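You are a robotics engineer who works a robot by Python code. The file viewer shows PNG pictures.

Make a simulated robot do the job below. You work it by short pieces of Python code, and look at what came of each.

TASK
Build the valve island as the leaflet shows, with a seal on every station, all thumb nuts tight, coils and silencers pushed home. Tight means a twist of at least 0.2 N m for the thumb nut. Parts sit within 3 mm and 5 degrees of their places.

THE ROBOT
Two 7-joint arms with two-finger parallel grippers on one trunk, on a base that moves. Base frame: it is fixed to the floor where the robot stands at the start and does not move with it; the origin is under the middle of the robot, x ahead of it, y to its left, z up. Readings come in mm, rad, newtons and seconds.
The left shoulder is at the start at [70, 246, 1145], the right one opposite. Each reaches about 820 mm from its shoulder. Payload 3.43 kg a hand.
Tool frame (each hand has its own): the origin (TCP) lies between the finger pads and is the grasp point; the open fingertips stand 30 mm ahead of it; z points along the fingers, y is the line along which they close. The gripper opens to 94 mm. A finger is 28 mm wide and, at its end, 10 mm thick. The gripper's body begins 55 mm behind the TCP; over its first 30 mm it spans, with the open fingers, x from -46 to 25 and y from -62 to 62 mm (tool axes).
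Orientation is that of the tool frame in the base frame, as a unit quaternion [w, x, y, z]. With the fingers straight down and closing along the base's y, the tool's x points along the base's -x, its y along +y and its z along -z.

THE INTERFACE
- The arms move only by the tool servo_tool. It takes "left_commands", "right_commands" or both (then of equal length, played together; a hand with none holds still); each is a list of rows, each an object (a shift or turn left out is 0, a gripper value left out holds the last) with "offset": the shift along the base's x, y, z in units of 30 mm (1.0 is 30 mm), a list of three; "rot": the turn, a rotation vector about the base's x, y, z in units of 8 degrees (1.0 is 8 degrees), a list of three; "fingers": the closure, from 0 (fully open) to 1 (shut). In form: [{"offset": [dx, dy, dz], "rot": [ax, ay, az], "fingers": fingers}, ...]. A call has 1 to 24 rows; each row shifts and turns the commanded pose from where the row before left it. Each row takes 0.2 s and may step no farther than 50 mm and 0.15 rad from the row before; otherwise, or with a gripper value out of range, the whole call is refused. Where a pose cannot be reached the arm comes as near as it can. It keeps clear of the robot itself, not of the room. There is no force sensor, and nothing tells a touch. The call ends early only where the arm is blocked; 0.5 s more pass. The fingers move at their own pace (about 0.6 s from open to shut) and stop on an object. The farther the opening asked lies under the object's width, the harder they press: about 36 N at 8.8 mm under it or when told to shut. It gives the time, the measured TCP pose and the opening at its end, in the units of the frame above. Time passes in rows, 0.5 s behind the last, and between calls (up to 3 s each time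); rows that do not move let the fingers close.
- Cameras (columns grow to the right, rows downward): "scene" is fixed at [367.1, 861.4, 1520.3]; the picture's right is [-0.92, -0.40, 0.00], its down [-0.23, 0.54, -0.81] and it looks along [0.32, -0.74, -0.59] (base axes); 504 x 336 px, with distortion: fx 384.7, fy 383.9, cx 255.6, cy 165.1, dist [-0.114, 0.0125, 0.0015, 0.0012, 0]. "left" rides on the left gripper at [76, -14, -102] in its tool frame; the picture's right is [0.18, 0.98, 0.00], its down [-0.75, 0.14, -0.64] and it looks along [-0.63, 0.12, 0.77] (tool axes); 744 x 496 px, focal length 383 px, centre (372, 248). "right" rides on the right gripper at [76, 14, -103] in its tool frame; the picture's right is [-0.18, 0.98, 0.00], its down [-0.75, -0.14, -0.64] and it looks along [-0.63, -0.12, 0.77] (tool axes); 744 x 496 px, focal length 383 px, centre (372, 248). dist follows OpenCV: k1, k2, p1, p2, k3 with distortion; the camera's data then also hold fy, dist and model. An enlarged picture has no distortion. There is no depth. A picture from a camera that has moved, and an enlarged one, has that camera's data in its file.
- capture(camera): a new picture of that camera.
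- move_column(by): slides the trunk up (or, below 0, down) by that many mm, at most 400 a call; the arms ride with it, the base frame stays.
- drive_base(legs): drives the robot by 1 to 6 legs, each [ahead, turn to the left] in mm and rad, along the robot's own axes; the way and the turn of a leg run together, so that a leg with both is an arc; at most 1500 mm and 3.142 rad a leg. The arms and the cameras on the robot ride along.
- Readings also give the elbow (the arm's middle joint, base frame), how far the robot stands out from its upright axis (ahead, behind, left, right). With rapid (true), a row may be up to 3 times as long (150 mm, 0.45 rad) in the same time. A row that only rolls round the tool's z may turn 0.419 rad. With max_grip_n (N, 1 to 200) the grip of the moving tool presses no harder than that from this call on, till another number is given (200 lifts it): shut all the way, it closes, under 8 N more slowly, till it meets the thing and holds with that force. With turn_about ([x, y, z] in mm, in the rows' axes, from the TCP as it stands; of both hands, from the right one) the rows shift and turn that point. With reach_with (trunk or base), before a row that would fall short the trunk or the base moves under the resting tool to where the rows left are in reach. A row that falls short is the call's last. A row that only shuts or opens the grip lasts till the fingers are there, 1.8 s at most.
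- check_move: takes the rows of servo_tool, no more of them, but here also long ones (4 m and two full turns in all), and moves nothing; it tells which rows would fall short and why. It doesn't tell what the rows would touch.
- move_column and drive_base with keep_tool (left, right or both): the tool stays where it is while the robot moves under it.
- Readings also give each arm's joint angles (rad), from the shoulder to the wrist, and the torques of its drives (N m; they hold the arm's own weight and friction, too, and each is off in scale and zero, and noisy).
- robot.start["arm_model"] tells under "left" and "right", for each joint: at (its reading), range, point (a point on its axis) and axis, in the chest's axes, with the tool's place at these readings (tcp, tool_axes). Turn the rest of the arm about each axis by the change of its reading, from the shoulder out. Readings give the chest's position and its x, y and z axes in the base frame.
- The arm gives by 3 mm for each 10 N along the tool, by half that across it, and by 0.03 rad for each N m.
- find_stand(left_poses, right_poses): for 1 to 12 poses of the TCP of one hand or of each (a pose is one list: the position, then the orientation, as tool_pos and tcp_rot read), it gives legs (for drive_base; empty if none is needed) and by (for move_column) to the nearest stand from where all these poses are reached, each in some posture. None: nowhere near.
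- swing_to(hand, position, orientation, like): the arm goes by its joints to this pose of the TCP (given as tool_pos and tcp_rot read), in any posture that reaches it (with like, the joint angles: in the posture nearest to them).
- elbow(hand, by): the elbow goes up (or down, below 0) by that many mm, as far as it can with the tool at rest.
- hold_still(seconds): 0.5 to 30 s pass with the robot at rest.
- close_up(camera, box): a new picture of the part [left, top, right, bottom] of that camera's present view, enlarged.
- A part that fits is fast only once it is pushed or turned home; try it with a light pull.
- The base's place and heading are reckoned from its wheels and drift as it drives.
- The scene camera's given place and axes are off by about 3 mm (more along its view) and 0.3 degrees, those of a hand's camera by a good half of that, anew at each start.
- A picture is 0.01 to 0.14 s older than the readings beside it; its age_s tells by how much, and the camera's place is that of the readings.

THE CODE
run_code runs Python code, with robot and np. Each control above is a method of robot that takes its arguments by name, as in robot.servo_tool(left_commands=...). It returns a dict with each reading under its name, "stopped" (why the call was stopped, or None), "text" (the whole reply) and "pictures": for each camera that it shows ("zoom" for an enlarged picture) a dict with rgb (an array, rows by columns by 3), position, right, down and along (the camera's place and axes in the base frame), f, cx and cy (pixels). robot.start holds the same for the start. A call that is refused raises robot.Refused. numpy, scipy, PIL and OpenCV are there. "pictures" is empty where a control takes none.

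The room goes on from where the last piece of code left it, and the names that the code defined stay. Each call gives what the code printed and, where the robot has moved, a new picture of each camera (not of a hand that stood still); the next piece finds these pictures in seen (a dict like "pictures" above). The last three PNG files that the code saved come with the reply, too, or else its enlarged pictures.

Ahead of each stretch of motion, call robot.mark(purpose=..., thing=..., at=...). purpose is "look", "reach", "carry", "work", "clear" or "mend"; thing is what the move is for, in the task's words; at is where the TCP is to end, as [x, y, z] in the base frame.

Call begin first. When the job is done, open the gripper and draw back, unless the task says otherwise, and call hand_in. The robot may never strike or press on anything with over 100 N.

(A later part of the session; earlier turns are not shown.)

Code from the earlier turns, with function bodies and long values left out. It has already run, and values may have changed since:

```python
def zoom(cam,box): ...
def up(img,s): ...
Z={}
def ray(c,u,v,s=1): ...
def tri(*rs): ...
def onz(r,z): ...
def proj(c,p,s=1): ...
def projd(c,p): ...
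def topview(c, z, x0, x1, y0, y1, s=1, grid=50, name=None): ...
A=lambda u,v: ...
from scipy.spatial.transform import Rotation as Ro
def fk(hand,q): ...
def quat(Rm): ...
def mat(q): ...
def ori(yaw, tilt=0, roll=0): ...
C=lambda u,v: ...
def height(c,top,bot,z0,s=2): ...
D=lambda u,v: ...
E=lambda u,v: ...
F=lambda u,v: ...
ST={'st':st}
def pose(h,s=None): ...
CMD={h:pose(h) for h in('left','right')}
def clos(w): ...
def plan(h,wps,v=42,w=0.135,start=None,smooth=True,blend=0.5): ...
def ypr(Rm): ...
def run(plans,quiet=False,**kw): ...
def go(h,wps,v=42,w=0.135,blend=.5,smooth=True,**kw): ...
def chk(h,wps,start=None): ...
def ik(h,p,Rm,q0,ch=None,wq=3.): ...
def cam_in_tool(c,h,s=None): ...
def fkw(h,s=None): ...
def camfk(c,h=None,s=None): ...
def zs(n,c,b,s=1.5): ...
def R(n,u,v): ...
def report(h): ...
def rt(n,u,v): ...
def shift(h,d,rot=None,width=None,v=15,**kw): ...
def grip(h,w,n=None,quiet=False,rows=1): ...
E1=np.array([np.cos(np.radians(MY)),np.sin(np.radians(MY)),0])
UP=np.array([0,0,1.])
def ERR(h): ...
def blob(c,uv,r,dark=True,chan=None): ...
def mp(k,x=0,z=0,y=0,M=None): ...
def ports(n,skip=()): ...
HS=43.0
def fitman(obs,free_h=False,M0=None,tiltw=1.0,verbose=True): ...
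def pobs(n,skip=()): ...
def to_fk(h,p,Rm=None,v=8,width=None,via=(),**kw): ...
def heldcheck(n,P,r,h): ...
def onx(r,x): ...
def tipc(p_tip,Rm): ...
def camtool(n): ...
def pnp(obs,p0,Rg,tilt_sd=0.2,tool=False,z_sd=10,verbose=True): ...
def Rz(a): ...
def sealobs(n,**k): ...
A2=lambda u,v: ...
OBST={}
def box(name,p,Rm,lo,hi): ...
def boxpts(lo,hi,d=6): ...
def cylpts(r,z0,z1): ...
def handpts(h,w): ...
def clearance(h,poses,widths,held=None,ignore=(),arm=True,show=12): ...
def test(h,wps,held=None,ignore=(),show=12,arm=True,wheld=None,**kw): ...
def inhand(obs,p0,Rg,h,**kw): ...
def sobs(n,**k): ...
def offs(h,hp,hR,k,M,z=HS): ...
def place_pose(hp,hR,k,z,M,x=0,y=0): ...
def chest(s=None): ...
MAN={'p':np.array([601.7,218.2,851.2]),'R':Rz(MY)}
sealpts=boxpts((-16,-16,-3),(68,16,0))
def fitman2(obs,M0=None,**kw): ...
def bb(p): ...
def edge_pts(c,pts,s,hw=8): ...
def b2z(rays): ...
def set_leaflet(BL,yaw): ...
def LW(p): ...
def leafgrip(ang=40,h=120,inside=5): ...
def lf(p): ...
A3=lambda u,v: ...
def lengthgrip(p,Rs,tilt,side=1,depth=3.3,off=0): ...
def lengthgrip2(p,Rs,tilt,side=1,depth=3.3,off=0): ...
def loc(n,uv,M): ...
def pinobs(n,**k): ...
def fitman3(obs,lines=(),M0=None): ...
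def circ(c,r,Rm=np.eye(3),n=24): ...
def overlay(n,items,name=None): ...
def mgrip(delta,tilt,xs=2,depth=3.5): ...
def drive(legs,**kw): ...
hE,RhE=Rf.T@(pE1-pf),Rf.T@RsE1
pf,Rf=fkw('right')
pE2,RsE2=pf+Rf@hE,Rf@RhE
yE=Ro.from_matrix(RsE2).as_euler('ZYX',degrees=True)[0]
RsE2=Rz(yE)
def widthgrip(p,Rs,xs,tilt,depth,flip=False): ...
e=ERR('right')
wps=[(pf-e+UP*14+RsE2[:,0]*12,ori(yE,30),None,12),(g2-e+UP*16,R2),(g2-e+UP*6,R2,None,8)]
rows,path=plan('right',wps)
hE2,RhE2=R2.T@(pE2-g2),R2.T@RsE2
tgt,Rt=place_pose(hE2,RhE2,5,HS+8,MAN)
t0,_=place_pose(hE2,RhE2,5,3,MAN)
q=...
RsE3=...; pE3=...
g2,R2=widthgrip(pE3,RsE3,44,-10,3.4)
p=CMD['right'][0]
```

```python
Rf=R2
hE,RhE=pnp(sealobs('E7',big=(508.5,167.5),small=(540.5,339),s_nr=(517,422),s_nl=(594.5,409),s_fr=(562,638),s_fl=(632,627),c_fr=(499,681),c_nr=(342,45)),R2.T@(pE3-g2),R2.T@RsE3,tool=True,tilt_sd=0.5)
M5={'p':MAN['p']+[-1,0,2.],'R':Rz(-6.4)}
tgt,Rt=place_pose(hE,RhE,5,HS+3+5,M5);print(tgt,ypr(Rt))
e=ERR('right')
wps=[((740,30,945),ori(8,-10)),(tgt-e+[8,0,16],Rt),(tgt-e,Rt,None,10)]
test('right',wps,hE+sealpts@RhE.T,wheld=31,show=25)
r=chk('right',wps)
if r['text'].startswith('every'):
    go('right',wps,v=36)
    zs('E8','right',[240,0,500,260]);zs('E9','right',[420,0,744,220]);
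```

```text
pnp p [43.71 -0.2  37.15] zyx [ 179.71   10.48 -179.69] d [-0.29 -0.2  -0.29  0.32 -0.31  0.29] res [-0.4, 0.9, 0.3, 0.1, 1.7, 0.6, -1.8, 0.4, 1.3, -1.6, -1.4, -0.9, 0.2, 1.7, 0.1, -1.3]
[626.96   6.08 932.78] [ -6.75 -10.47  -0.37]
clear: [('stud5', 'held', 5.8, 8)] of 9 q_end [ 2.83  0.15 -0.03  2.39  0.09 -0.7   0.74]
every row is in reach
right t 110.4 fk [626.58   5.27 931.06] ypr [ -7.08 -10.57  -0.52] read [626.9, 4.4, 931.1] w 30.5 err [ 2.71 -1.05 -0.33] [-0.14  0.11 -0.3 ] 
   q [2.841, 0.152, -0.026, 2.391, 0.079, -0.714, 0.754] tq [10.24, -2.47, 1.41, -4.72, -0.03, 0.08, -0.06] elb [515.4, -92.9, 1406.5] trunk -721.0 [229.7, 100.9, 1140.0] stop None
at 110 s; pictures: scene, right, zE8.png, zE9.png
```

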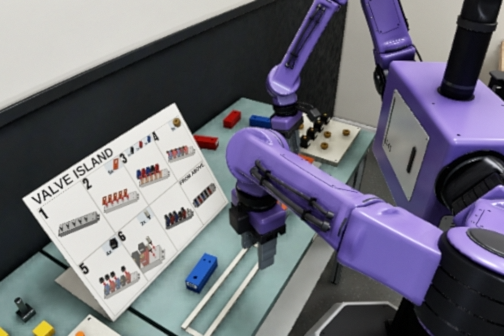

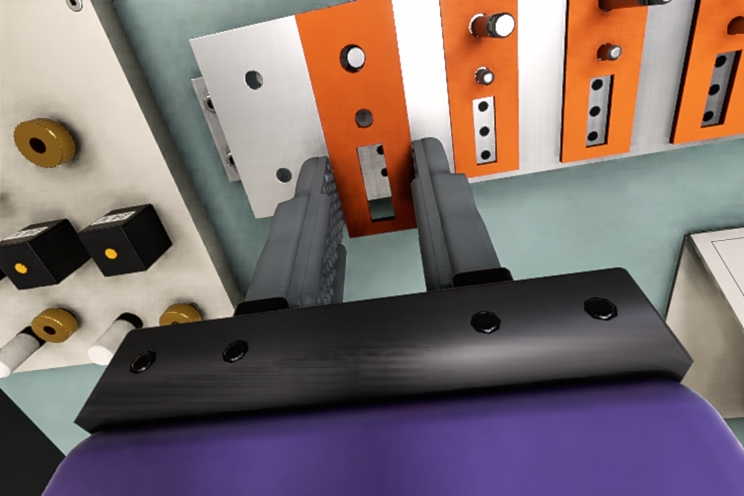

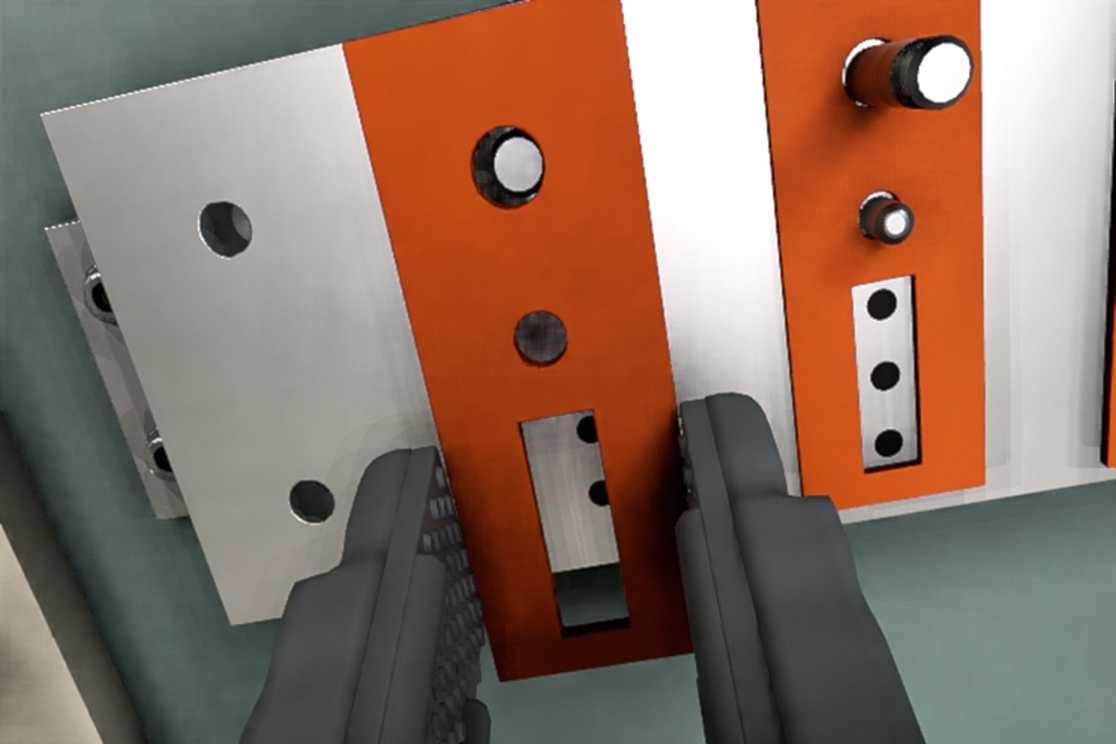

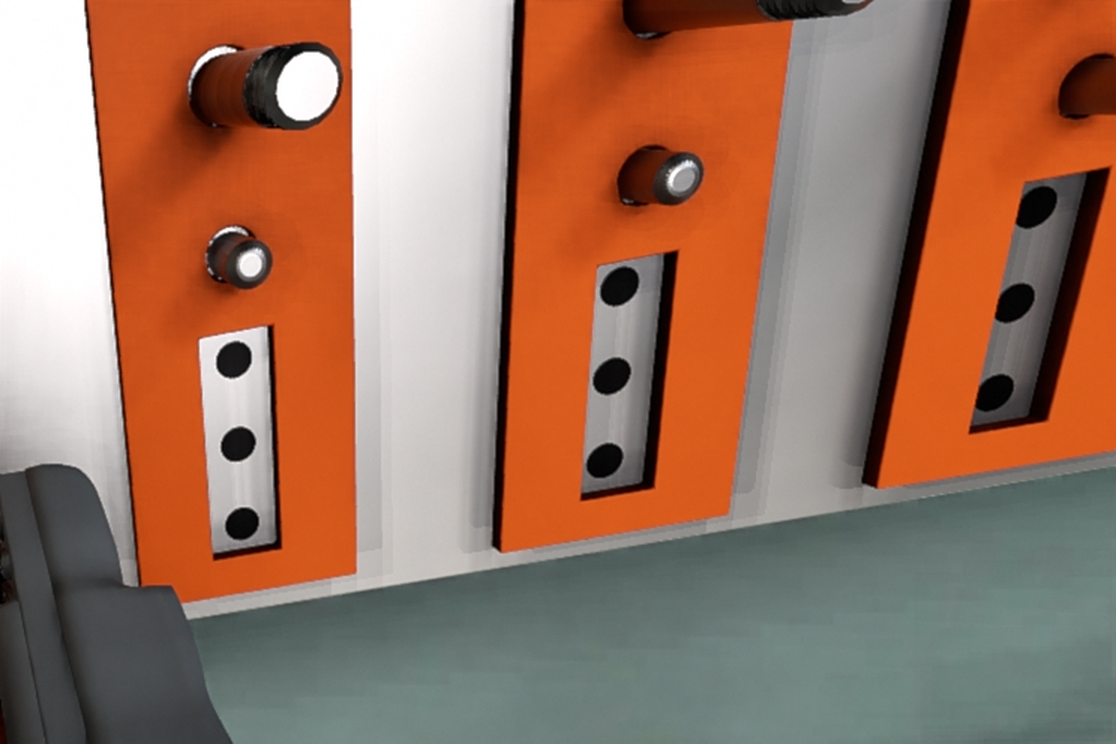

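```python
def silobs(n,a=None,b=None): return [(n,(1,x,0,-262),np.array(uv)/Z[n]['s']) for x,uv in((2,a),(50,b)) if uv]
M5=fitman3(pobs('E8',(5,3))+pobs('E9',(5,2))+sobs('E8',s5=(518.5,163.5),s4=(943.5,73))+silobs('E8',(225,229.5),(312,501.5)),M0=M5)
offs('right',hE,RhE,5,M5)
tgt,Rt=place_pose(hE,RhE,5,HS+3+0.8,M5)
to_fk('right',tgt,Rt,v=4)
a,b=offs('right',hE,RhE,5,M5)
zs('E10','right',[240,0,500,260])
if np.hypot(*a[:2])<0.7:
    tgt,Rt=place_pose(hE,RhE,5,3+1.2,M5);t1,_=place_pose(hE,RhE,5,HS-2,M5);t2,_=place_pose(hE,RhE,5,18,M5)
    to_fk('right',tgt,None,v=5,via=[(t1,None,None,3),(t2,None,None,9)])
    offs('right',hE,RhE,5,M5,0)
    zs('E11','right',[240,0,500,260]);
```

```text
fit [-0.26 -0.04 -1.71 -0.07  0.06 -0.01] res [-0.1, 0.1, 0.2, -0.0, -0.0, -0.4, -0.0, 0.9, 0.3, 0.4, 0.2, -0.7, 0.0, 0.2, -0.0, 0.0, -0.1, -0.4, 0.2, 0.9, -0.4, -0.7, 0.4, -0.6, -0.7, 0.5] sd [0.1  0.03 0.19 0.06 0.08 0.03]
offset [-0.09 -0.66  7.8 ] zyx [-0.29  0.04 -0.08]
right t 111.2 fk [626.6    6.35 926.81] ypr [ -6.85 -10.07  -0.24] read [627.0, 7.4, 928.5] w 30.5 err [ 2.58 -0.81 -0.61] [ 0.01 -0.37 -0.41] 
   q [2.829, 0.15, -0.023, 2.395, 0.07, -0.684, 0.745] tq [10.77, -1.6, 0.93, -4.58, 0.03, 0.02, -0.08] elb [519.4, -91.7, 1405.1] trunk -721.0 [229.7, 100.9, 1140.0] stop None
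offset [0.07 0.41 3.12] zyx [-0.11 -0.46  0.2 ]
right t 113.4 fk [627.44   6.18 885.35] ypr [ -6.83 -10.15  -0.24] read [627.7, 5.0, 885.4] w 30.5 err [ 3.32 -0.7   0.26] [ 0.02 -0.28 -0.39] 
   q [2.669, 0.15, -0.021, 2.367, 0.023, -0.532, 0.696] tq [11.56, -1.8, 1.03, -3.72, -0.07, 0.26, -0.07] elb [552.2, -76.4, 1380.5] trunk -721.0 [229.7, 100.9, 1140.0] stop None
offset [0.91 0.37 4.74] zyx [-0.09 -0.38  0.2 ]
at 113 s; pictures: scene, right, zE10.png, zE11.png
```

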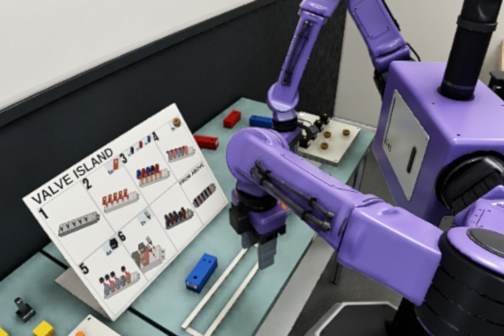

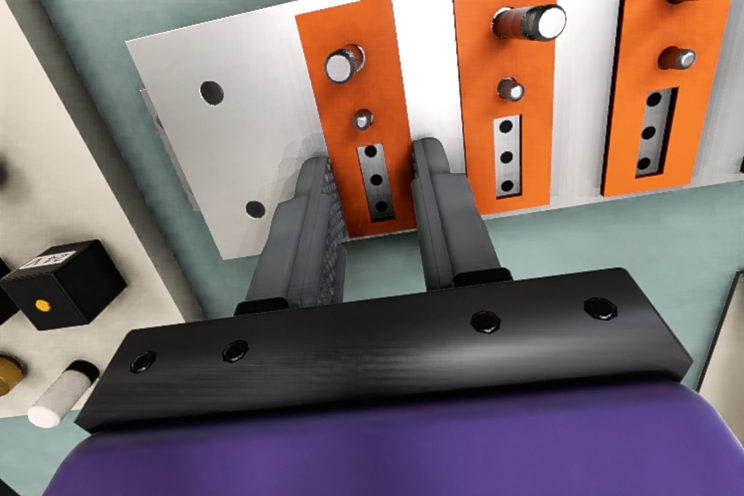

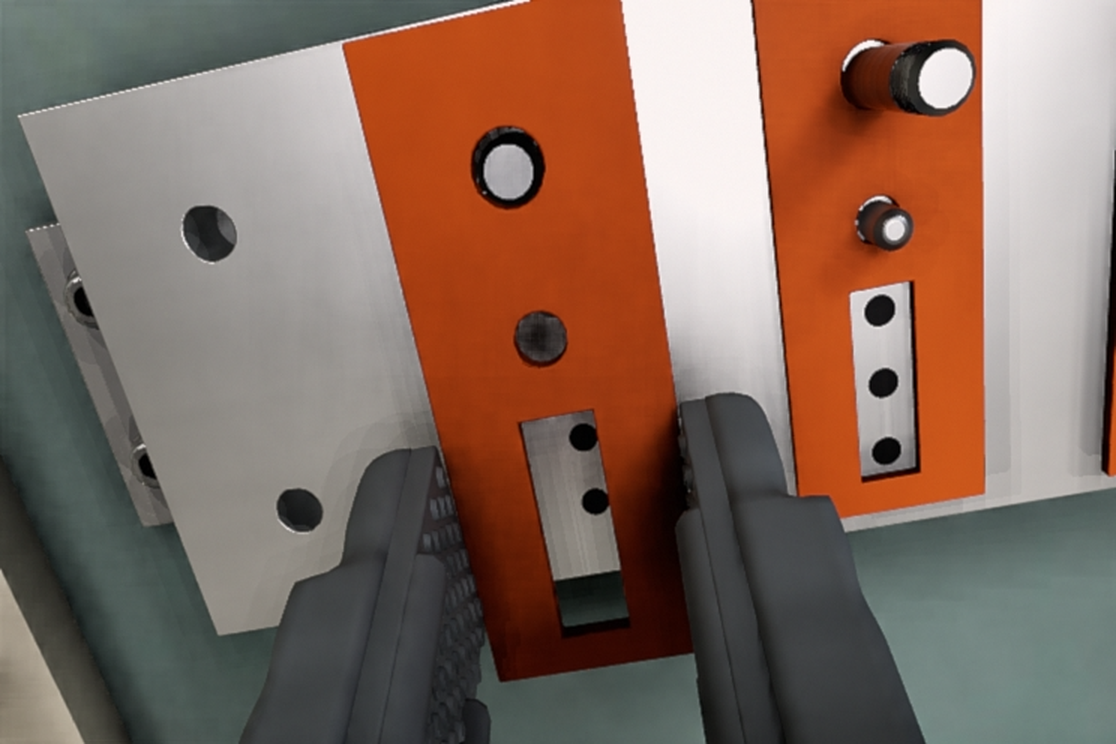

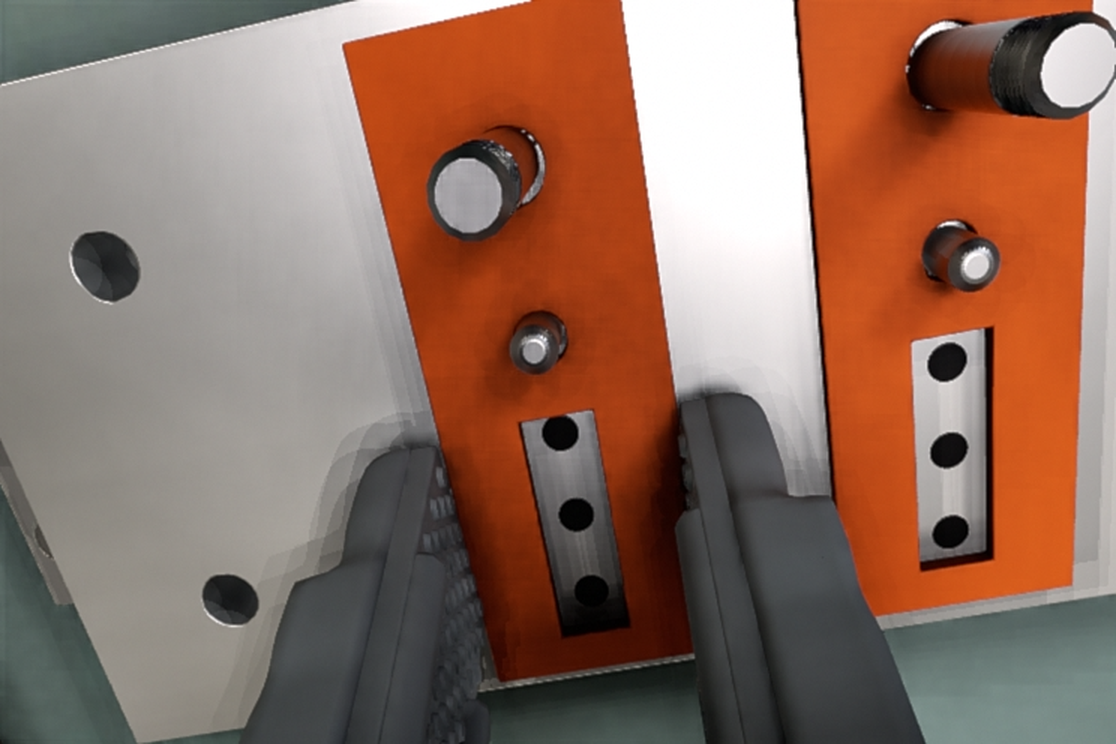

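```python
robot.mark(purpose='clear',thing='seal on station 5',at=[627,6,945])
grip('right',44)
c=camfk(Z['R2a']);z0=821.9
h1=height(c,(137,109),(307,67),z0,1.5);h2=height(c,(374,698),(471,585),z0,1.5);print(h1,h2)
zt=z0+(h1+h2)/2
P={k:onz(R('R2a',*uv),zt) for k,uv in dict(big=(61,246.5),hr=(174,595.5),hl=(272,598),nl=(137,109),fl=(374,698),fr=(164,691)).items()}
ax=(P['fl']-P['nl']);yaw=np.degrees(np.arctan2(ax[1],ax[0]));print(yaw,P['big'],zt)
for k,v in P.items():print(k,Rz(-yaw)@(v-P['big']))
print('dia',np.linalg.norm(onz(R('R2a',20,236),zt)-onz(R('R2a',102,257),zt)),np.linalg.norm(onz(R('R2a',251,594),zt)-onz(R('R2a',293,602),zt)))
```

```text
right t 113.9 fk [627.86   5.34 885.2 ] ypr [ -6.9  -10.12  -0.21] read [628.0, 6.5, 885.0] w 43.7 err [ 3.74 -1.54  0.1 ] [ 0.04 -0.32 -0.46] 
   q [2.669, 0.152, -0.024, 2.367, 0.021, -0.531, 0.695] tq [11.7, -1.77, 1.14, -3.33, 0.0, 0.05, -0.03] elb [552.2, -76.4, 1380.5] trunk -721.0 [229.8, 100.9, 1140.0] stop None
29.77438254805338 29.50787875829019
10.979255971578626 [911.8  -49.75 851.54] 851.5411306531718
big [0. 0. 0.]
hr [50.15 -7.11  0.  ]
hl [50.18  6.97  0.  ]
nl [-15.65  15.9    0.  ]
fl [68.02 15.9   0.  ]
fr [ 67.72 -15.9    0.  ]
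dia 9.103750889451911 5.7136456439203815
at 114 s; pictures: scene, right
```

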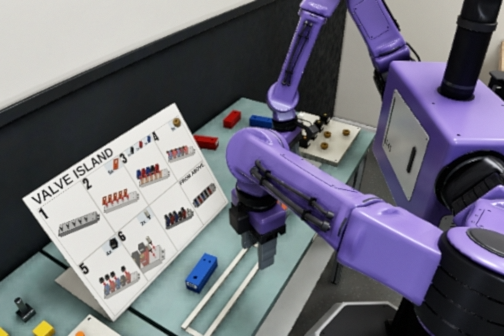

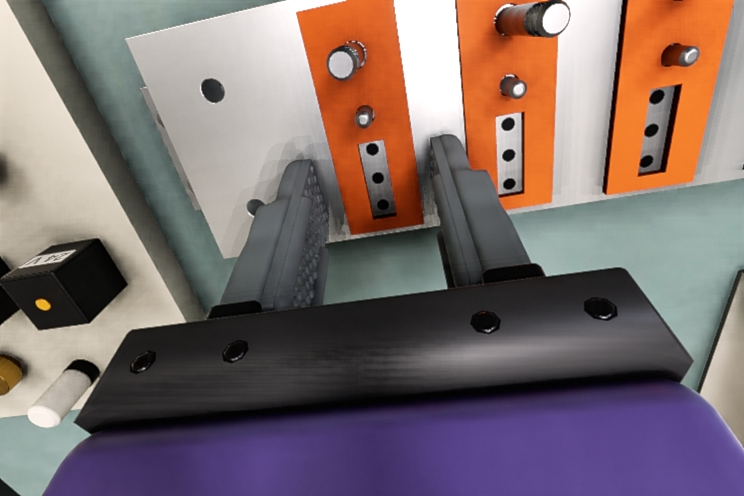

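```python
VAL={'big':(0,0,0),'hl':(50,7,0),'hr':(50,-7,0),'nl':(-16,16,0),'nr':(-16,-16,0),'fl':(68,16,0),'fr':(68,-16,0),'bnl':(-16,16,-30),'bnr':(-16,-16,-30),'bfl':(68,16,-30),'bfr':(68,-16,-30)}
def vobs(n,**k): return [(n,VAL[a],uv) for a,uv in k.items()]
valpts=boxpts((-16,-16,-30),(68,16,0))
def setval(name,p,Rs): box(name,p,Rs,(-16,-16,-30),(68,16,0))
pV,RsV=P['big'].copy(),Rz(yaw);pV[2]=851;setval('red2',pV,RsV)
gV,RgV=widthgrip(pV,RsV,36,0,15);e=ERR('right');p,Rm=CMD['right']
robot.mark(purpose='reach',thing='red valve for station 2',at=[float(x) for x in gV])
wps=[(p+[0,0,55],None,None,30),((800,-30,945),ori(5,-3),46),(gV-e+UP*45-E1*10,RgV,46),(gV-e+UP*28,RgV,46,15)]
test('right',wps+[(gV-e,RgV)],show=20)
go('right',wps)
zs('V1','right',[240,0,500,260]);
```

```text
clear: [('red2', 'fing', 7.0, 12), ('man', 'fing', 15.3, 0), ('pin4', 'fing', 18.6, 0), ('table', 'fing', 19.0, 12)] of 13 q_end [ 2.04  0.41  0.04  1.1   0.02 -1.08  0.33]
right t 116.9 fk [947.39 -42.9  891.95] ypr [10.59 -0.05 -0.09] read [947.0, -41.9, 893.9] w 45.7 err [ 3.99 -1.55 -1.95] [-0.1   0.03 -0.39] 
   q [2.101, 0.407, 0.03, 1.124, 0.026, -1.129, 0.358] tq [19.96, -4.51, 1.92, -6.95, -0.09, 0.19, -0.07] elb [660.6, -103.0, 1254.0] trunk -721.0 [229.5, 100.0, 1140.6] stop None
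at 117 s; pictures: scene, right, zV1.png
```

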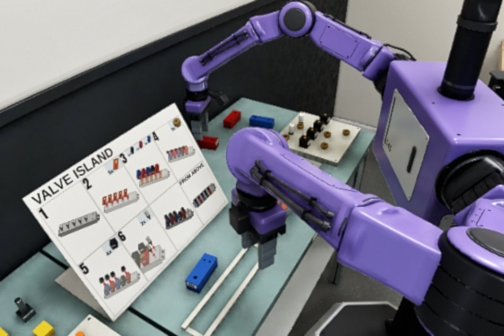

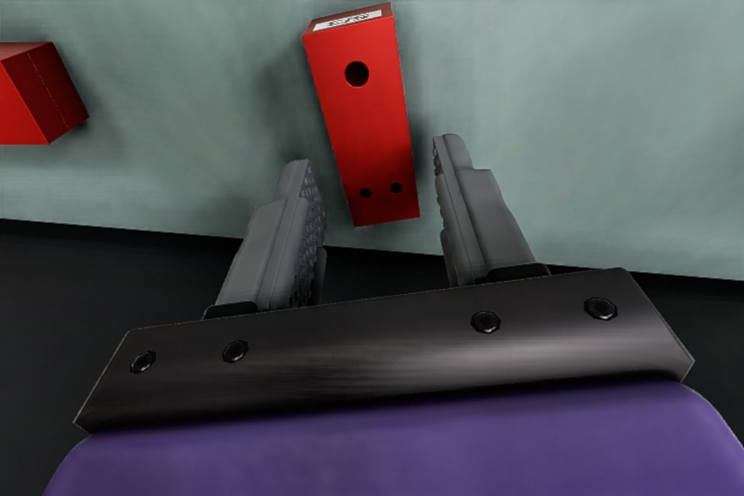

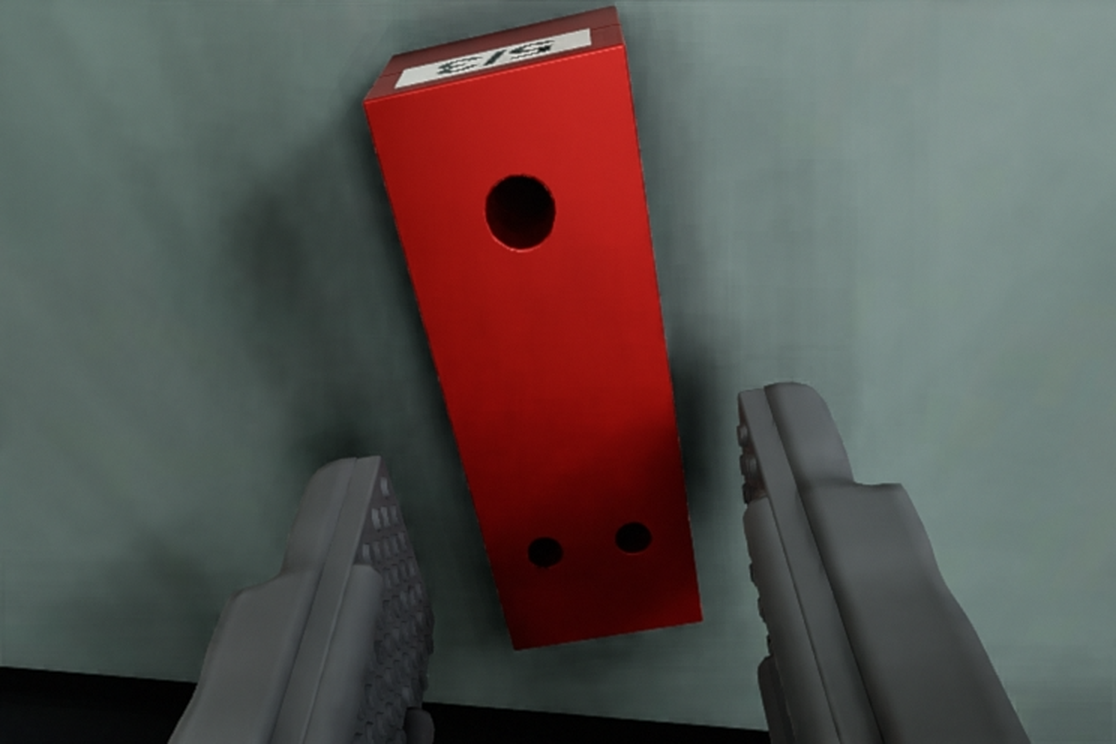

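```python
print('rim',onx(rt('V1',755,497),14),'step',onx(rt('V1',902,484),14),onx(rt('V1',855,483),14))
pV,RsV=pnp(vobs('V1',big=(520.5,212.5),hr=(545.5,552),hl=(633,537.5),nr=(364,102),nl=(624,44),fr=(514,650),fl=(703,621),bnl=(615,6),bnr=(393,56)),pV,RsV)
gV,RgV=widthgrip(pV,RsV,34,0,14)
to_fk('right',gV,RgV,v=12)
grip('right',0,200)
del OBST['red2']
robot.mark(purpose='carry',thing='red valve to station 2',at=[630,162,900])
p=CMD['right'][0]
go('right',[(p+[-1,0,12],None,None,8),(p+[-60,10,65],None,None,28)])
zs('V2','right',[240,0,500,280]);
```

```text
rim [14.   22.43  2.81] step [14.   37.77  0.53] [14.   33.18  2.32]
pnp p [911.34 -50.08 848.11] zyx [10.92 -0.03 -0.04] d [-0.52 -0.24 -2.89 -0.04 -0.03 -0.06] res [0.1, 0.5, -0.4, -0.5, -0.0, -0.6, -1.2, -0.1, 0.7, -0.1, 0.2, 0.1, 0.1, -0.1, 0.7, 0.2, -0.2, 0.5]
right t 118.0 fk [943.95 -42.99 866.33] ypr [11.08 -0.   -0.07] read [943.2, -43.1, 866.6] w 45.7 err [ 3.21 -0.9   0.25] [-0.17  0.02 -0.23] 
   q [2.053, 0.408, 0.035, 1.126, 0.012, -1.07, 0.33] tq [19.69, -3.24, 2.14, -7.37, -0.05, 0.21, -0.07] elb [667.9, -99.4, 1236.7] trunk -721.0 [229.7, 100.1, 1140.6] stop None
right t 118.5 fk [944.17 -42.32 865.96] ypr [11.22  0.02 -0.01] read [943.3, -43.1, 866.6] w 31.2 err [ 3.43 -0.23 -0.11] [-0.1   0.01 -0.09] 
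   q [2.051, 0.408, 0.037, 1.124, 0.012, -1.07, 0.328] tq [20.22, -3.75, 1.82, -6.58, -0.09, 0.26, -0.01] elb [667.9, -99.4, 1236.7] trunk -721.0 [229.5, 100.0, 1140.6] stop None
right t 120.2 fk [883.48 -31.65 932.02] ypr [11.14  0.17 -0.15] read [882.8, -32.6, 931.2] w 31.3 err [2.74 0.44 0.95] [-0.21 -0.16 -0.17] 
   q [2.395, 0.384, -0.033, 1.518, -0.075, -1.004, 0.424] tq [17.99, -5.29, 2.79, -7.39, 0.05, 0.07, 0.0] elb [621.6, -112.2, 1317.2] trunk -721.0 [229.5, 99.4, 1141.8] stop None
at 120 s; pictures: scene, right, zV2.png
```

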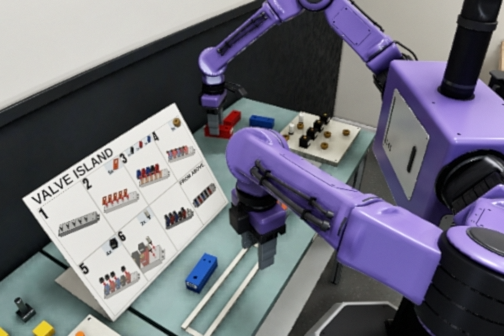

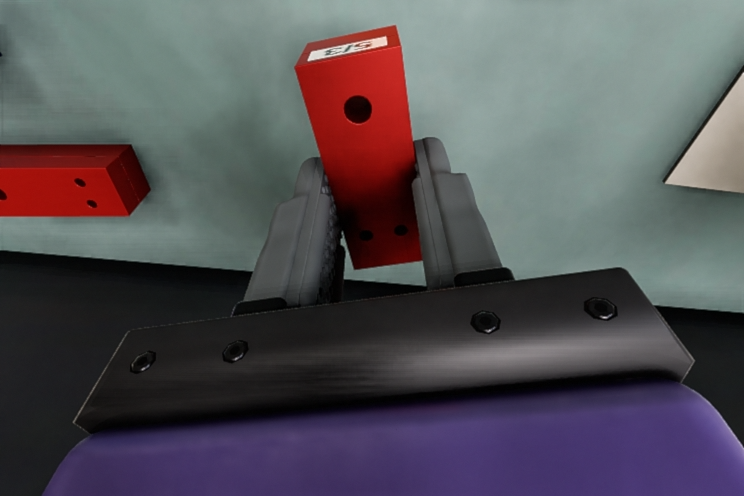

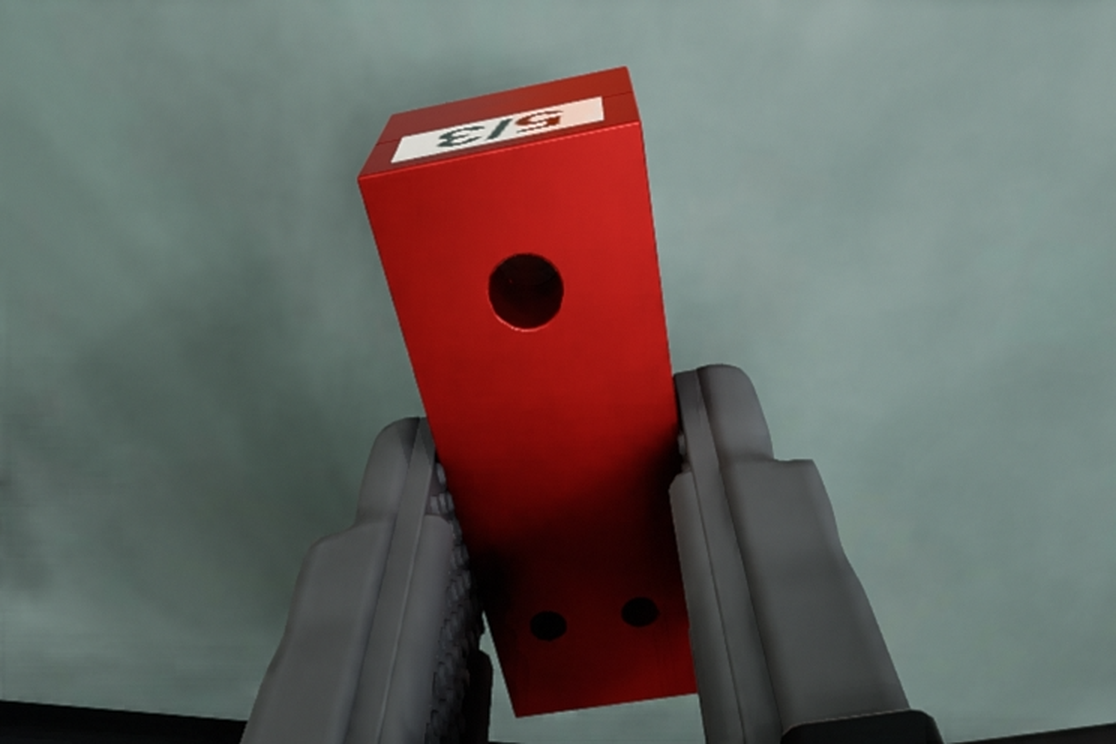

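```python
hV,RhV=pnp(vobs('V2',big=(526,292),hr=(548,626),hl=(640,612),nr=(358,179),nl=(640,121),fr=(517,717),bnl=(627,66),bnr=(391,116)),RgV.T@(pV-gV),RgV.T@RsV,tool=True,tilt_sd=0.3)
MAN={'p':M5['p'].copy(),'R':Rz(-6.4)};print(MAN['p'])
def carry(h,hp,hR,k,z,mids,pts,w=32,show=20,v=36):
    tgt,Rt=place_pose(hp,hR,k,z,MAN);e=ERR(h);print(tgt,ypr(Rt))
    wps=list(mids)+[(tgt-e+UP*14,Rt),(tgt-e,Rt,None,10)]
    test(h,wps,hp+pts@hR.T,wheld=w,show=show,v=v)
    r=chk(h,wps);return wps if r['text'].startswith('every') else None
wps=carry('right',hV,RhV,2,HS+30+5,[((720,90,962),ori(0,0))],valpts)
go('right',wps,v=36)
zs('V3','right',[240,0,500,280]);zs('V4','right',[20,0,330,230]);zs('V5','right',[400,0,680,230]);
```

```text
pnp p [33.26  0.09 17.  ] zyx [-179.95   -0.02  179.97] d [ 0.74  0.09 -0.98  0.01  0.06 -0.05] res [0.2, 0.9, 0.8, -1.3, 0.4, -0.8, -1.3, -0.3, 0.6, -0.2, -1.0, 0.8, 0.1, 0.6, 0.3, 0.2]
[600.44 218.16 851.49]
[627.68 162.71 946.51] [-6.35  0.02  0.03]
clear: [('stud2', 'held', 4.1, 11)] of 12 q_end [ 2.79 -0.17  0.39  2.16  0.21 -0.69  1.09]
every row is in reach
right t 123.1 fk [627.49 161.57 946.49] ypr [-6.37  0.15  0.01] read [627.8, 162.4, 946.1] w 31.3 err [ 2.55 -0.69  0.94] [-0.03 -0.13 -0.02] 
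   q [2.786, -0.154, 0.393, 2.161, 0.173, -0.688, 1.127] tq [12.75, 3.77, 0.08, -5.95, -0.03, 0.08, -0.05] elb [484.5, -0.1, 1397.0] trunk -721.0 [229.6, 100.6, 1139.9] stop None
at 123 s; pictures: scene, right, zV3.png, zV4.png, zV5.png
```

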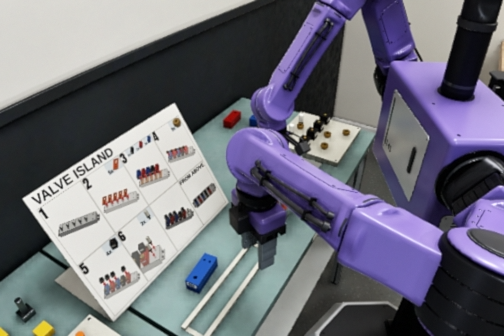

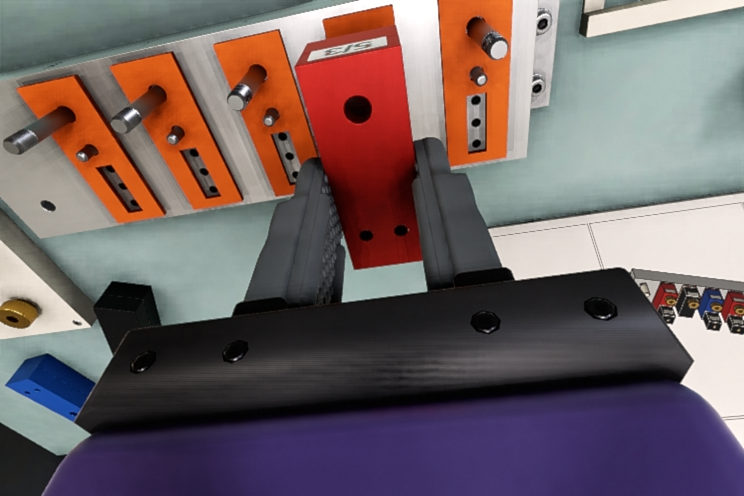

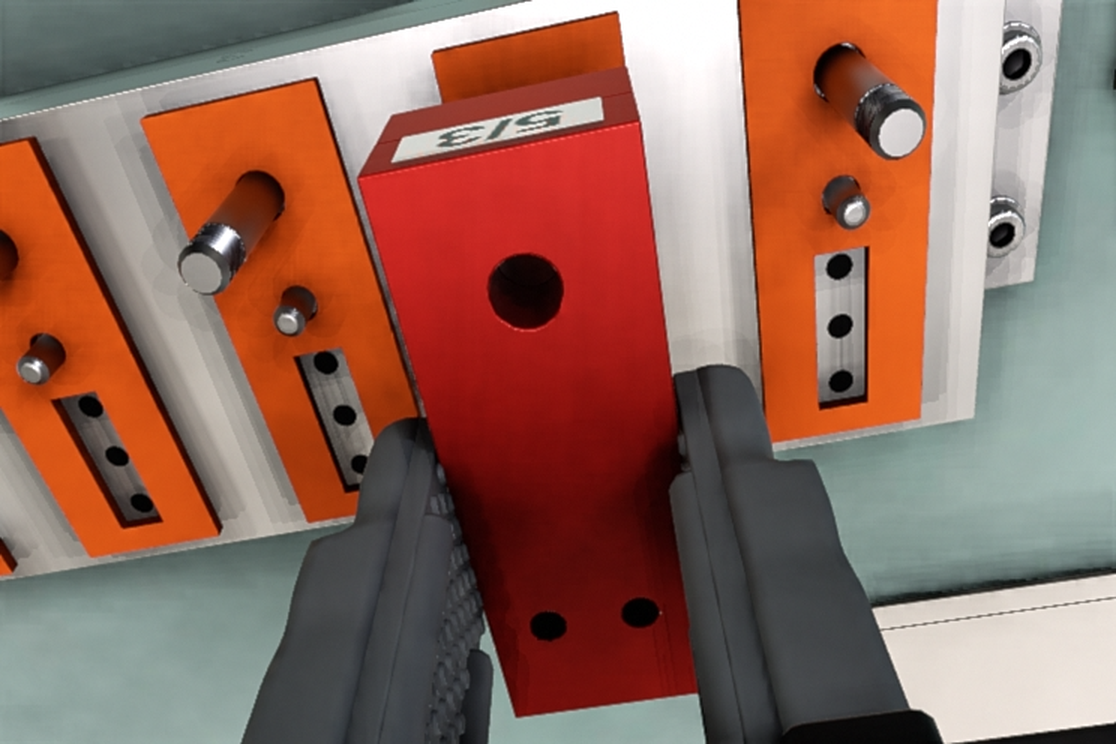

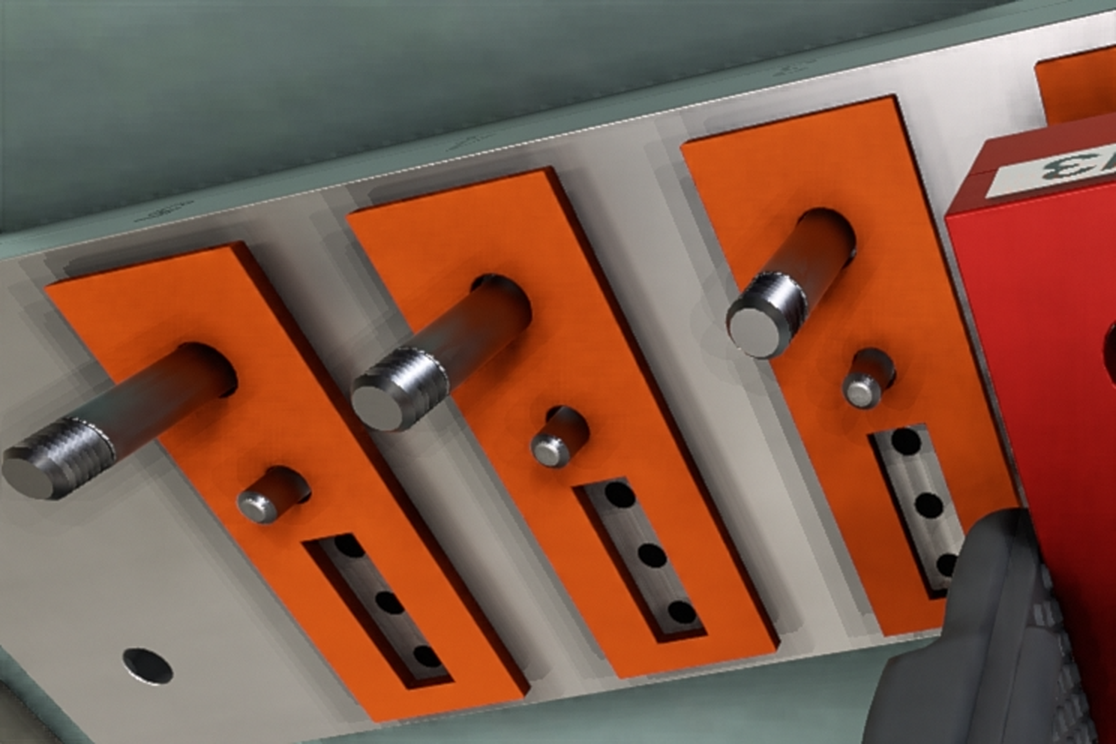

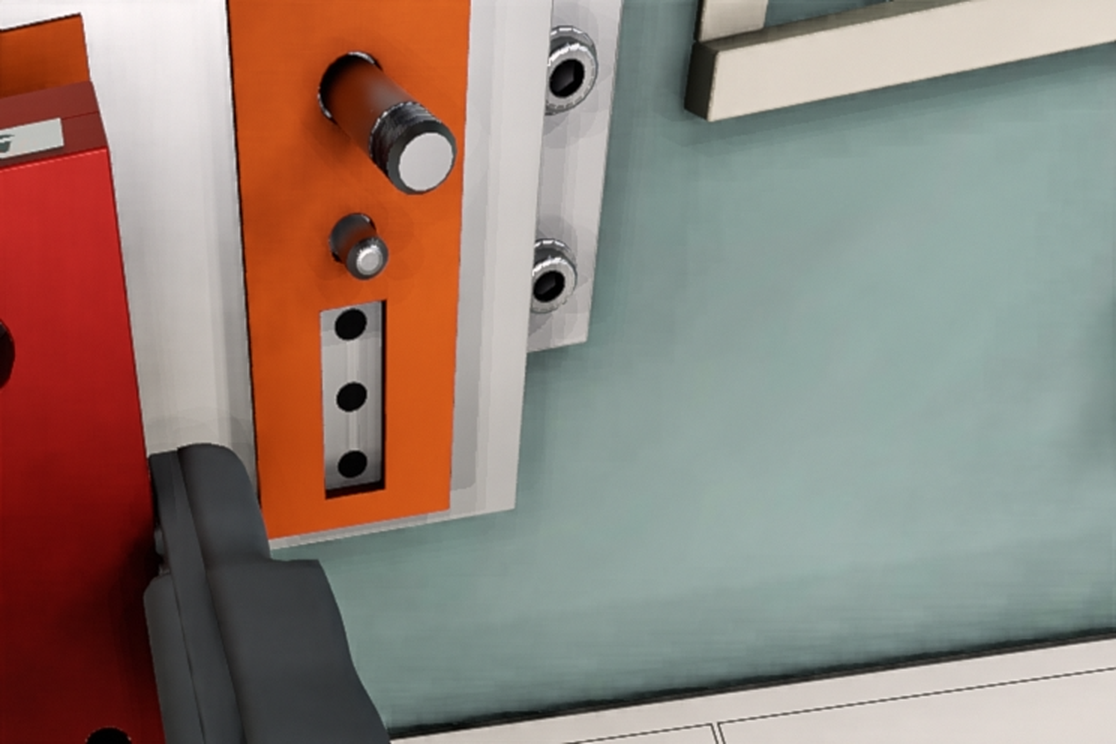

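```python
MV=fitman3(pobs('V5',(2,3,4,5))+sobs('V5',s1=(425.5,162))+sobs('V4',s3=(753,332),s4=(376,409),s5=(27,478))+[o for o in pobs('V4',(1,2,4,5)) if o[1][1]<50]+silobs('V4',None,(148,666.5)))
def vcorrect(h,hp,hR,k,M):
    offs(h,hp,hR,k,M,HS+30)
    tgt,Rt=place_pose(hp,hR,k,HS+30+1.0,M);to_fk(h,tgt,Rt,v=4)
    return offs(h,hp,hR,k,M,HS+30)
a,b=vcorrect('right',hV,RhV,2,MV)
if np.hypot(*a[:2])<1.0:
    tgt,Rt=place_pose(hV,RhV,2,HS+30-5,MV);to_fk('right',tgt,None,v=3);offs('right',hV,RhV,2,MV,HS+30)
zs('V6','right',[240,0,500,280]);
```

```text
fit [-0.34 -0.66  0.6   0.01  0.14  0.19] res [0.2, 0.9, 0.5, 0.5, 0.5, -1.4, -0.5, -0.7, 0.2, 1.0, 0.2, -1.2, 0.3, 0.4, -0.4, 0.0, -0.7, 0.3, -0.6, -0.4] sd [0.07 0.04 0.13 0.04 0.07 0.02]
offset [-0.13 -0.46  4.31] zyx [-0.22 -0.27 -0.  ]
right t 123.9 fk [628.41 162.6  942.53] ypr [-6.3   0.21  0.12] read [627.5, 161.4, 942.8] w 31.3 err [ 3.2  -0.22  0.44] [ 0.04 -0.47 -0.17] 
   q [2.773, -0.159, 0.391, 2.157, 0.169, -0.674, 1.122] tq [11.95, 3.14, -0.06, -6.28, -0.05, 0.21, -0.07] elb [485.1, 5.5, 1393.1] trunk -721.0 [230.0, 100.3, 1139.9] stop None
offset [0.7  0.66 0.31] zyx [-0.14 -0.34  0.1 ]
right t 124.8 fk [627.32 161.99 936.32] ypr [-6.49  0.18  0.16] read [626.9, 161.4, 937.3] w 31.3 err [ 2.78 -0.36 -0.27] [ 0.08 -0.45 -0.35] 
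   q [2.759, -0.166, 0.389, 2.161, 0.166, -0.651, 1.117] tq [11.84, 3.12, 0.1, -5.4, -0.09, -0.02, -0.05] elb [486.5, 7.0, 1394.1] trunk -721.0 [230.1, 100.6, 1139.9] stop None
offset [-0.31  0.05 -5.89] zyx [-0.33 -0.3   0.14]
at 125 s; pictures: scene, right, zV6.png
```

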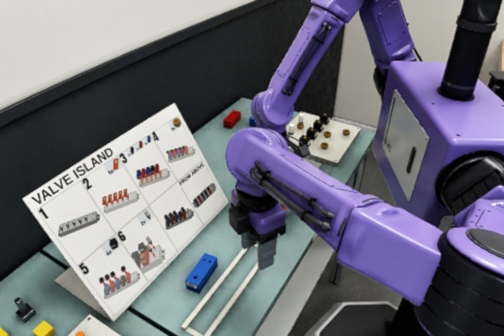

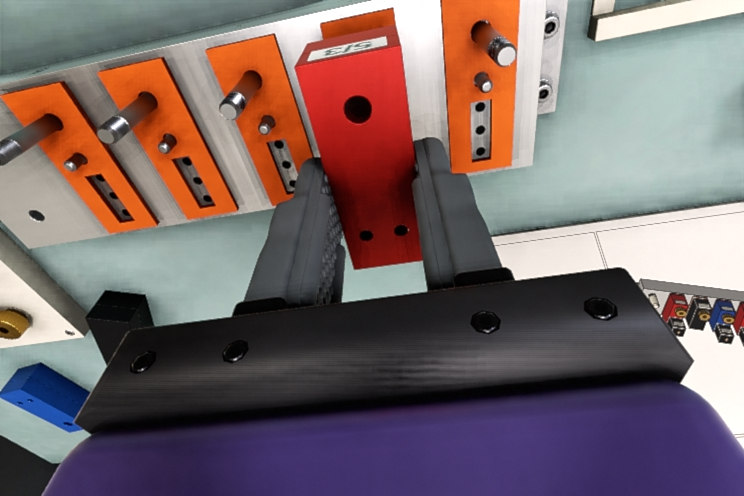

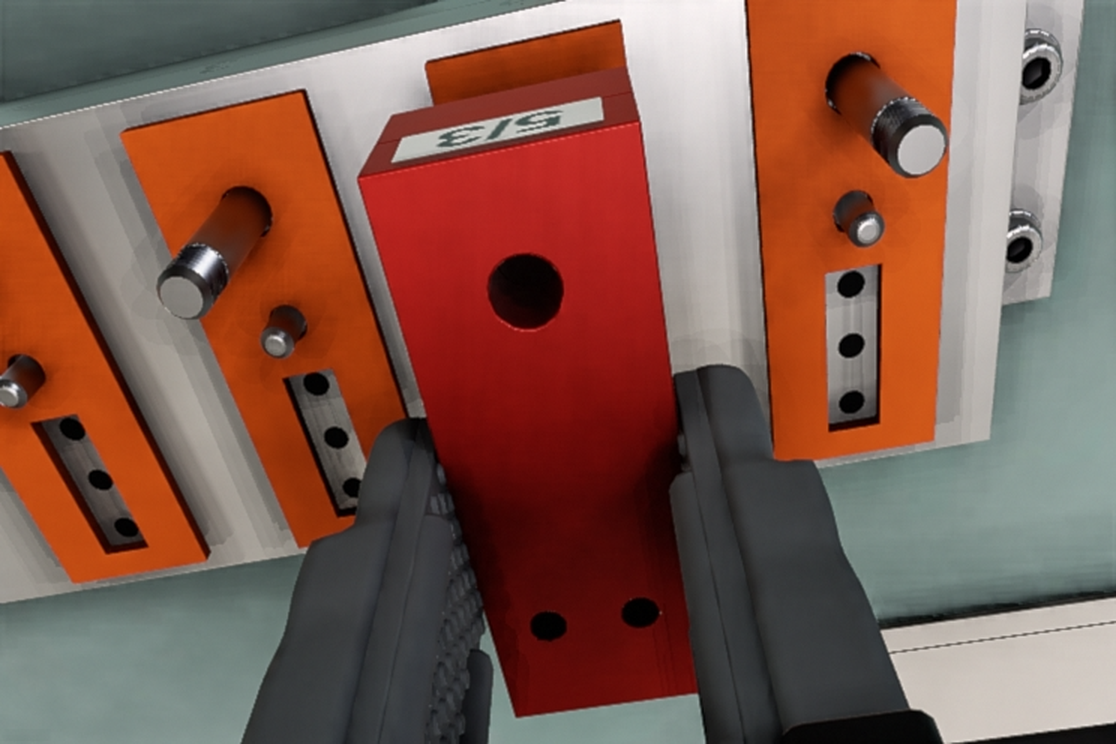

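```python
def vseat(h,hp,hR,k,M):
    tgt,Rt=place_pose(hp,hR,k,33.2,M);t1,_=place_pose(hp,hR,k,46,M)
    to_fk(h,tgt,None,v=4.5,via=[(t1,None,None,9)]);return offs(h,hp,hR,k,M,33)
vseat('right',hV,RhV,2,MV)
zs('V7','right',[240,0,500,280]);
```

```text
right t 126.6 fk [627.1  162.51 902.62] ypr [-6.41  0.19  0.17] read [627.6, 162.2, 903.0] w 31.3 err [2.22 0.03 0.12] [ 0.09 -0.45 -0.28] 
   q [2.663, -0.206, 0.372, 2.149, 0.141, -0.545, 1.086] tq [11.83, 3.1, 0.59, -4.27, 0.04, -0.28, -0.01] elb [507.1, 29.6, 1381.0] trunk -721.0 [229.6, 100.1, 1139.6] stop None
offset [-0.5   0.52  0.41] zyx [-0.25 -0.31  0.16]
at 127 s; pictures: scene, right, zV7.png
```

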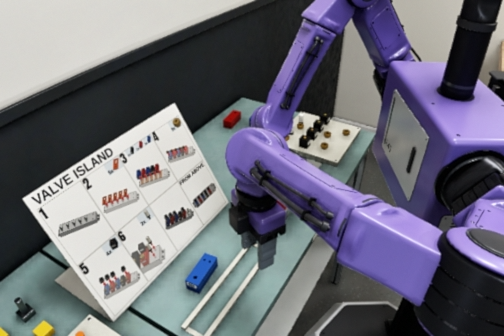

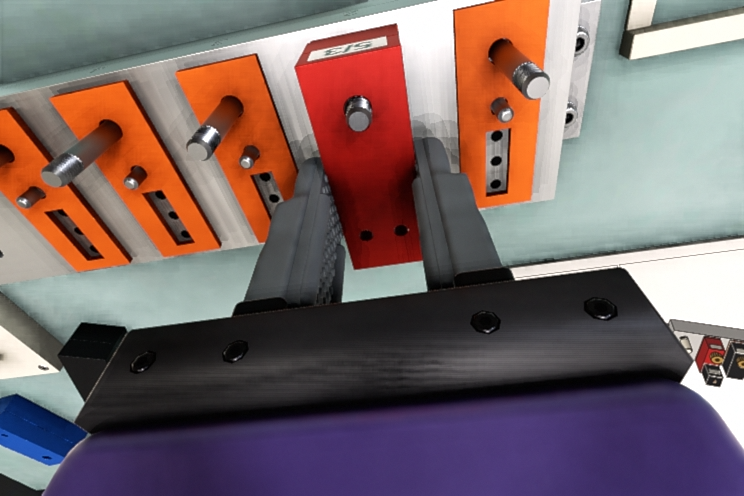

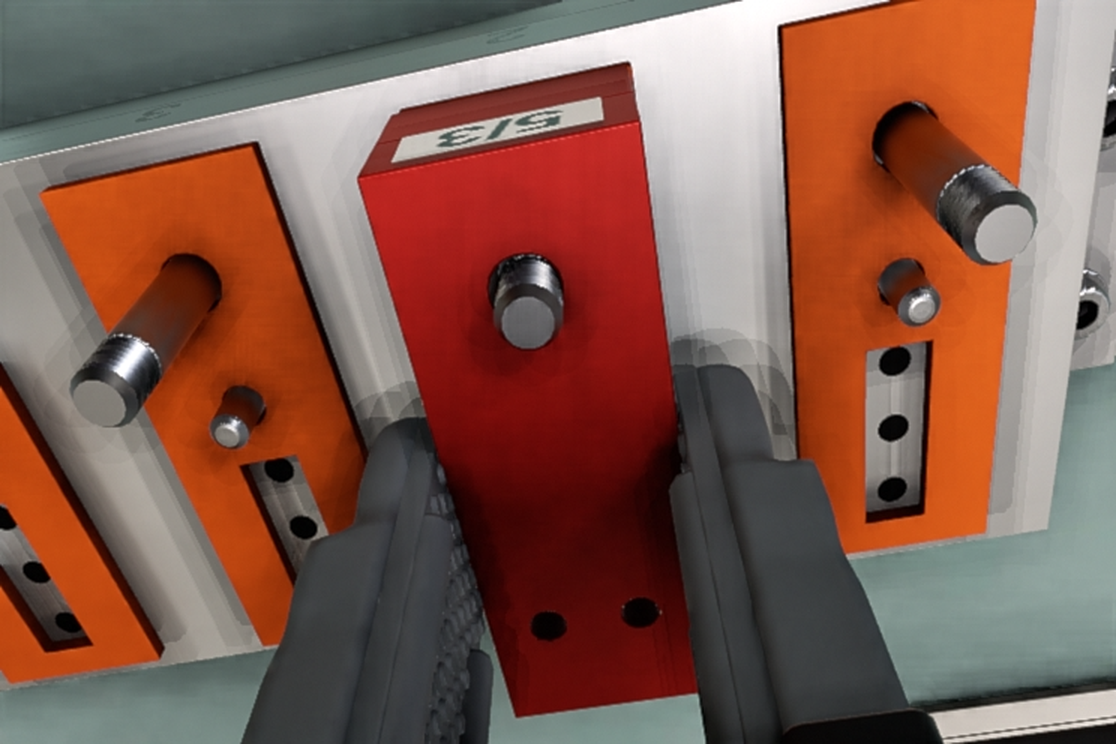

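```python
robot.mark(purpose='clear',thing='red valve on station 2',at=[627,162,945])
grip('right',42)
setval('v2',mp(2,0,33),MAN['R'])
pV,RsV=pnp(vobs('r2',big=(199,406),nl=(118,427),nr=(235,482),fl=(245,139),fr=(375,208),bfl=(264,92),bfr=(386,158)),(776,-108,851),Rz(151))
pV[2]=851;setval('black',pV,RsV)
print('tray corner',onz(R('r2',109,240),840),onz(R('r2',105,0),840),tri(R('r2',74,203),R('g',874,658)))
gV,RgV=widthgrip(pV,RsV,38,0,13);e=ERR('right');p,Rm=CMD['right']
robot.mark(purpose='reach',thing='black block for station 4',at=[float(x) for x in gV])
wps=[(p+[0,0,42],None,None,25),((690,20,965),ori(75),43),(gV-e+UP*50,RgV,43),(gV-e+UP*28,RgV,43,15)]
test('right',wps+[(gV-e,RgV)],show=20);chk('right',wps);
```

```text
right t 127.1 fk [627.66 161.49 902.37] ypr [-6.44 -0.24 -0.04] read [627.7, 161.7, 902.7] w 42.5 err [ 2.78 -1.   -0.12] [-0.07 -0.01 -0.31] 
   q [2.658, -0.201, 0.368, 2.145, 0.143, -0.555, 1.084] tq [12.05, 2.98, 0.4, -5.15, 0.03, 0.06, 0.02] elb [509.2, 28.0, 1375.7] trunk -721.0 [229.2, 99.8, 1139.6] stop None
pnp p [ 778.82 -113.83  844.19] zyx [152.26  -0.05   0.12] d [-5.29  3.73 -6.81  0.12 -0.05  1.26] res [1.0, -0.1, -1.3, -0.1, 0.5, 0.3, -0.1, -0.4, -1.1, -0.5, 0.6, 0.3, 0.4, 0.6]
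tray corner [ 738.18 -131.54  840.  ] [ 683.68 -124.66  840.  ] (array([ 732.  , -140.52,  835.1 ]), array([0.74, 0.74]))
clear: [('tray', 'fing', 1.7, 25), ('v2', 'fing', 3.8, 0), ('black', 'fing', 5.5, 25), ('trayparts', 'fing', 15.1, 25), ('stud3', 'fing', 18.9, 0), ('stud1', 'fing', 19.0, 0)] of 26 q_end [ 2.78  1.12 -0.09  2.11 -1.1  -1.13 -1.38]
every row is in reach
at 127 s; pictures: scene, right
```

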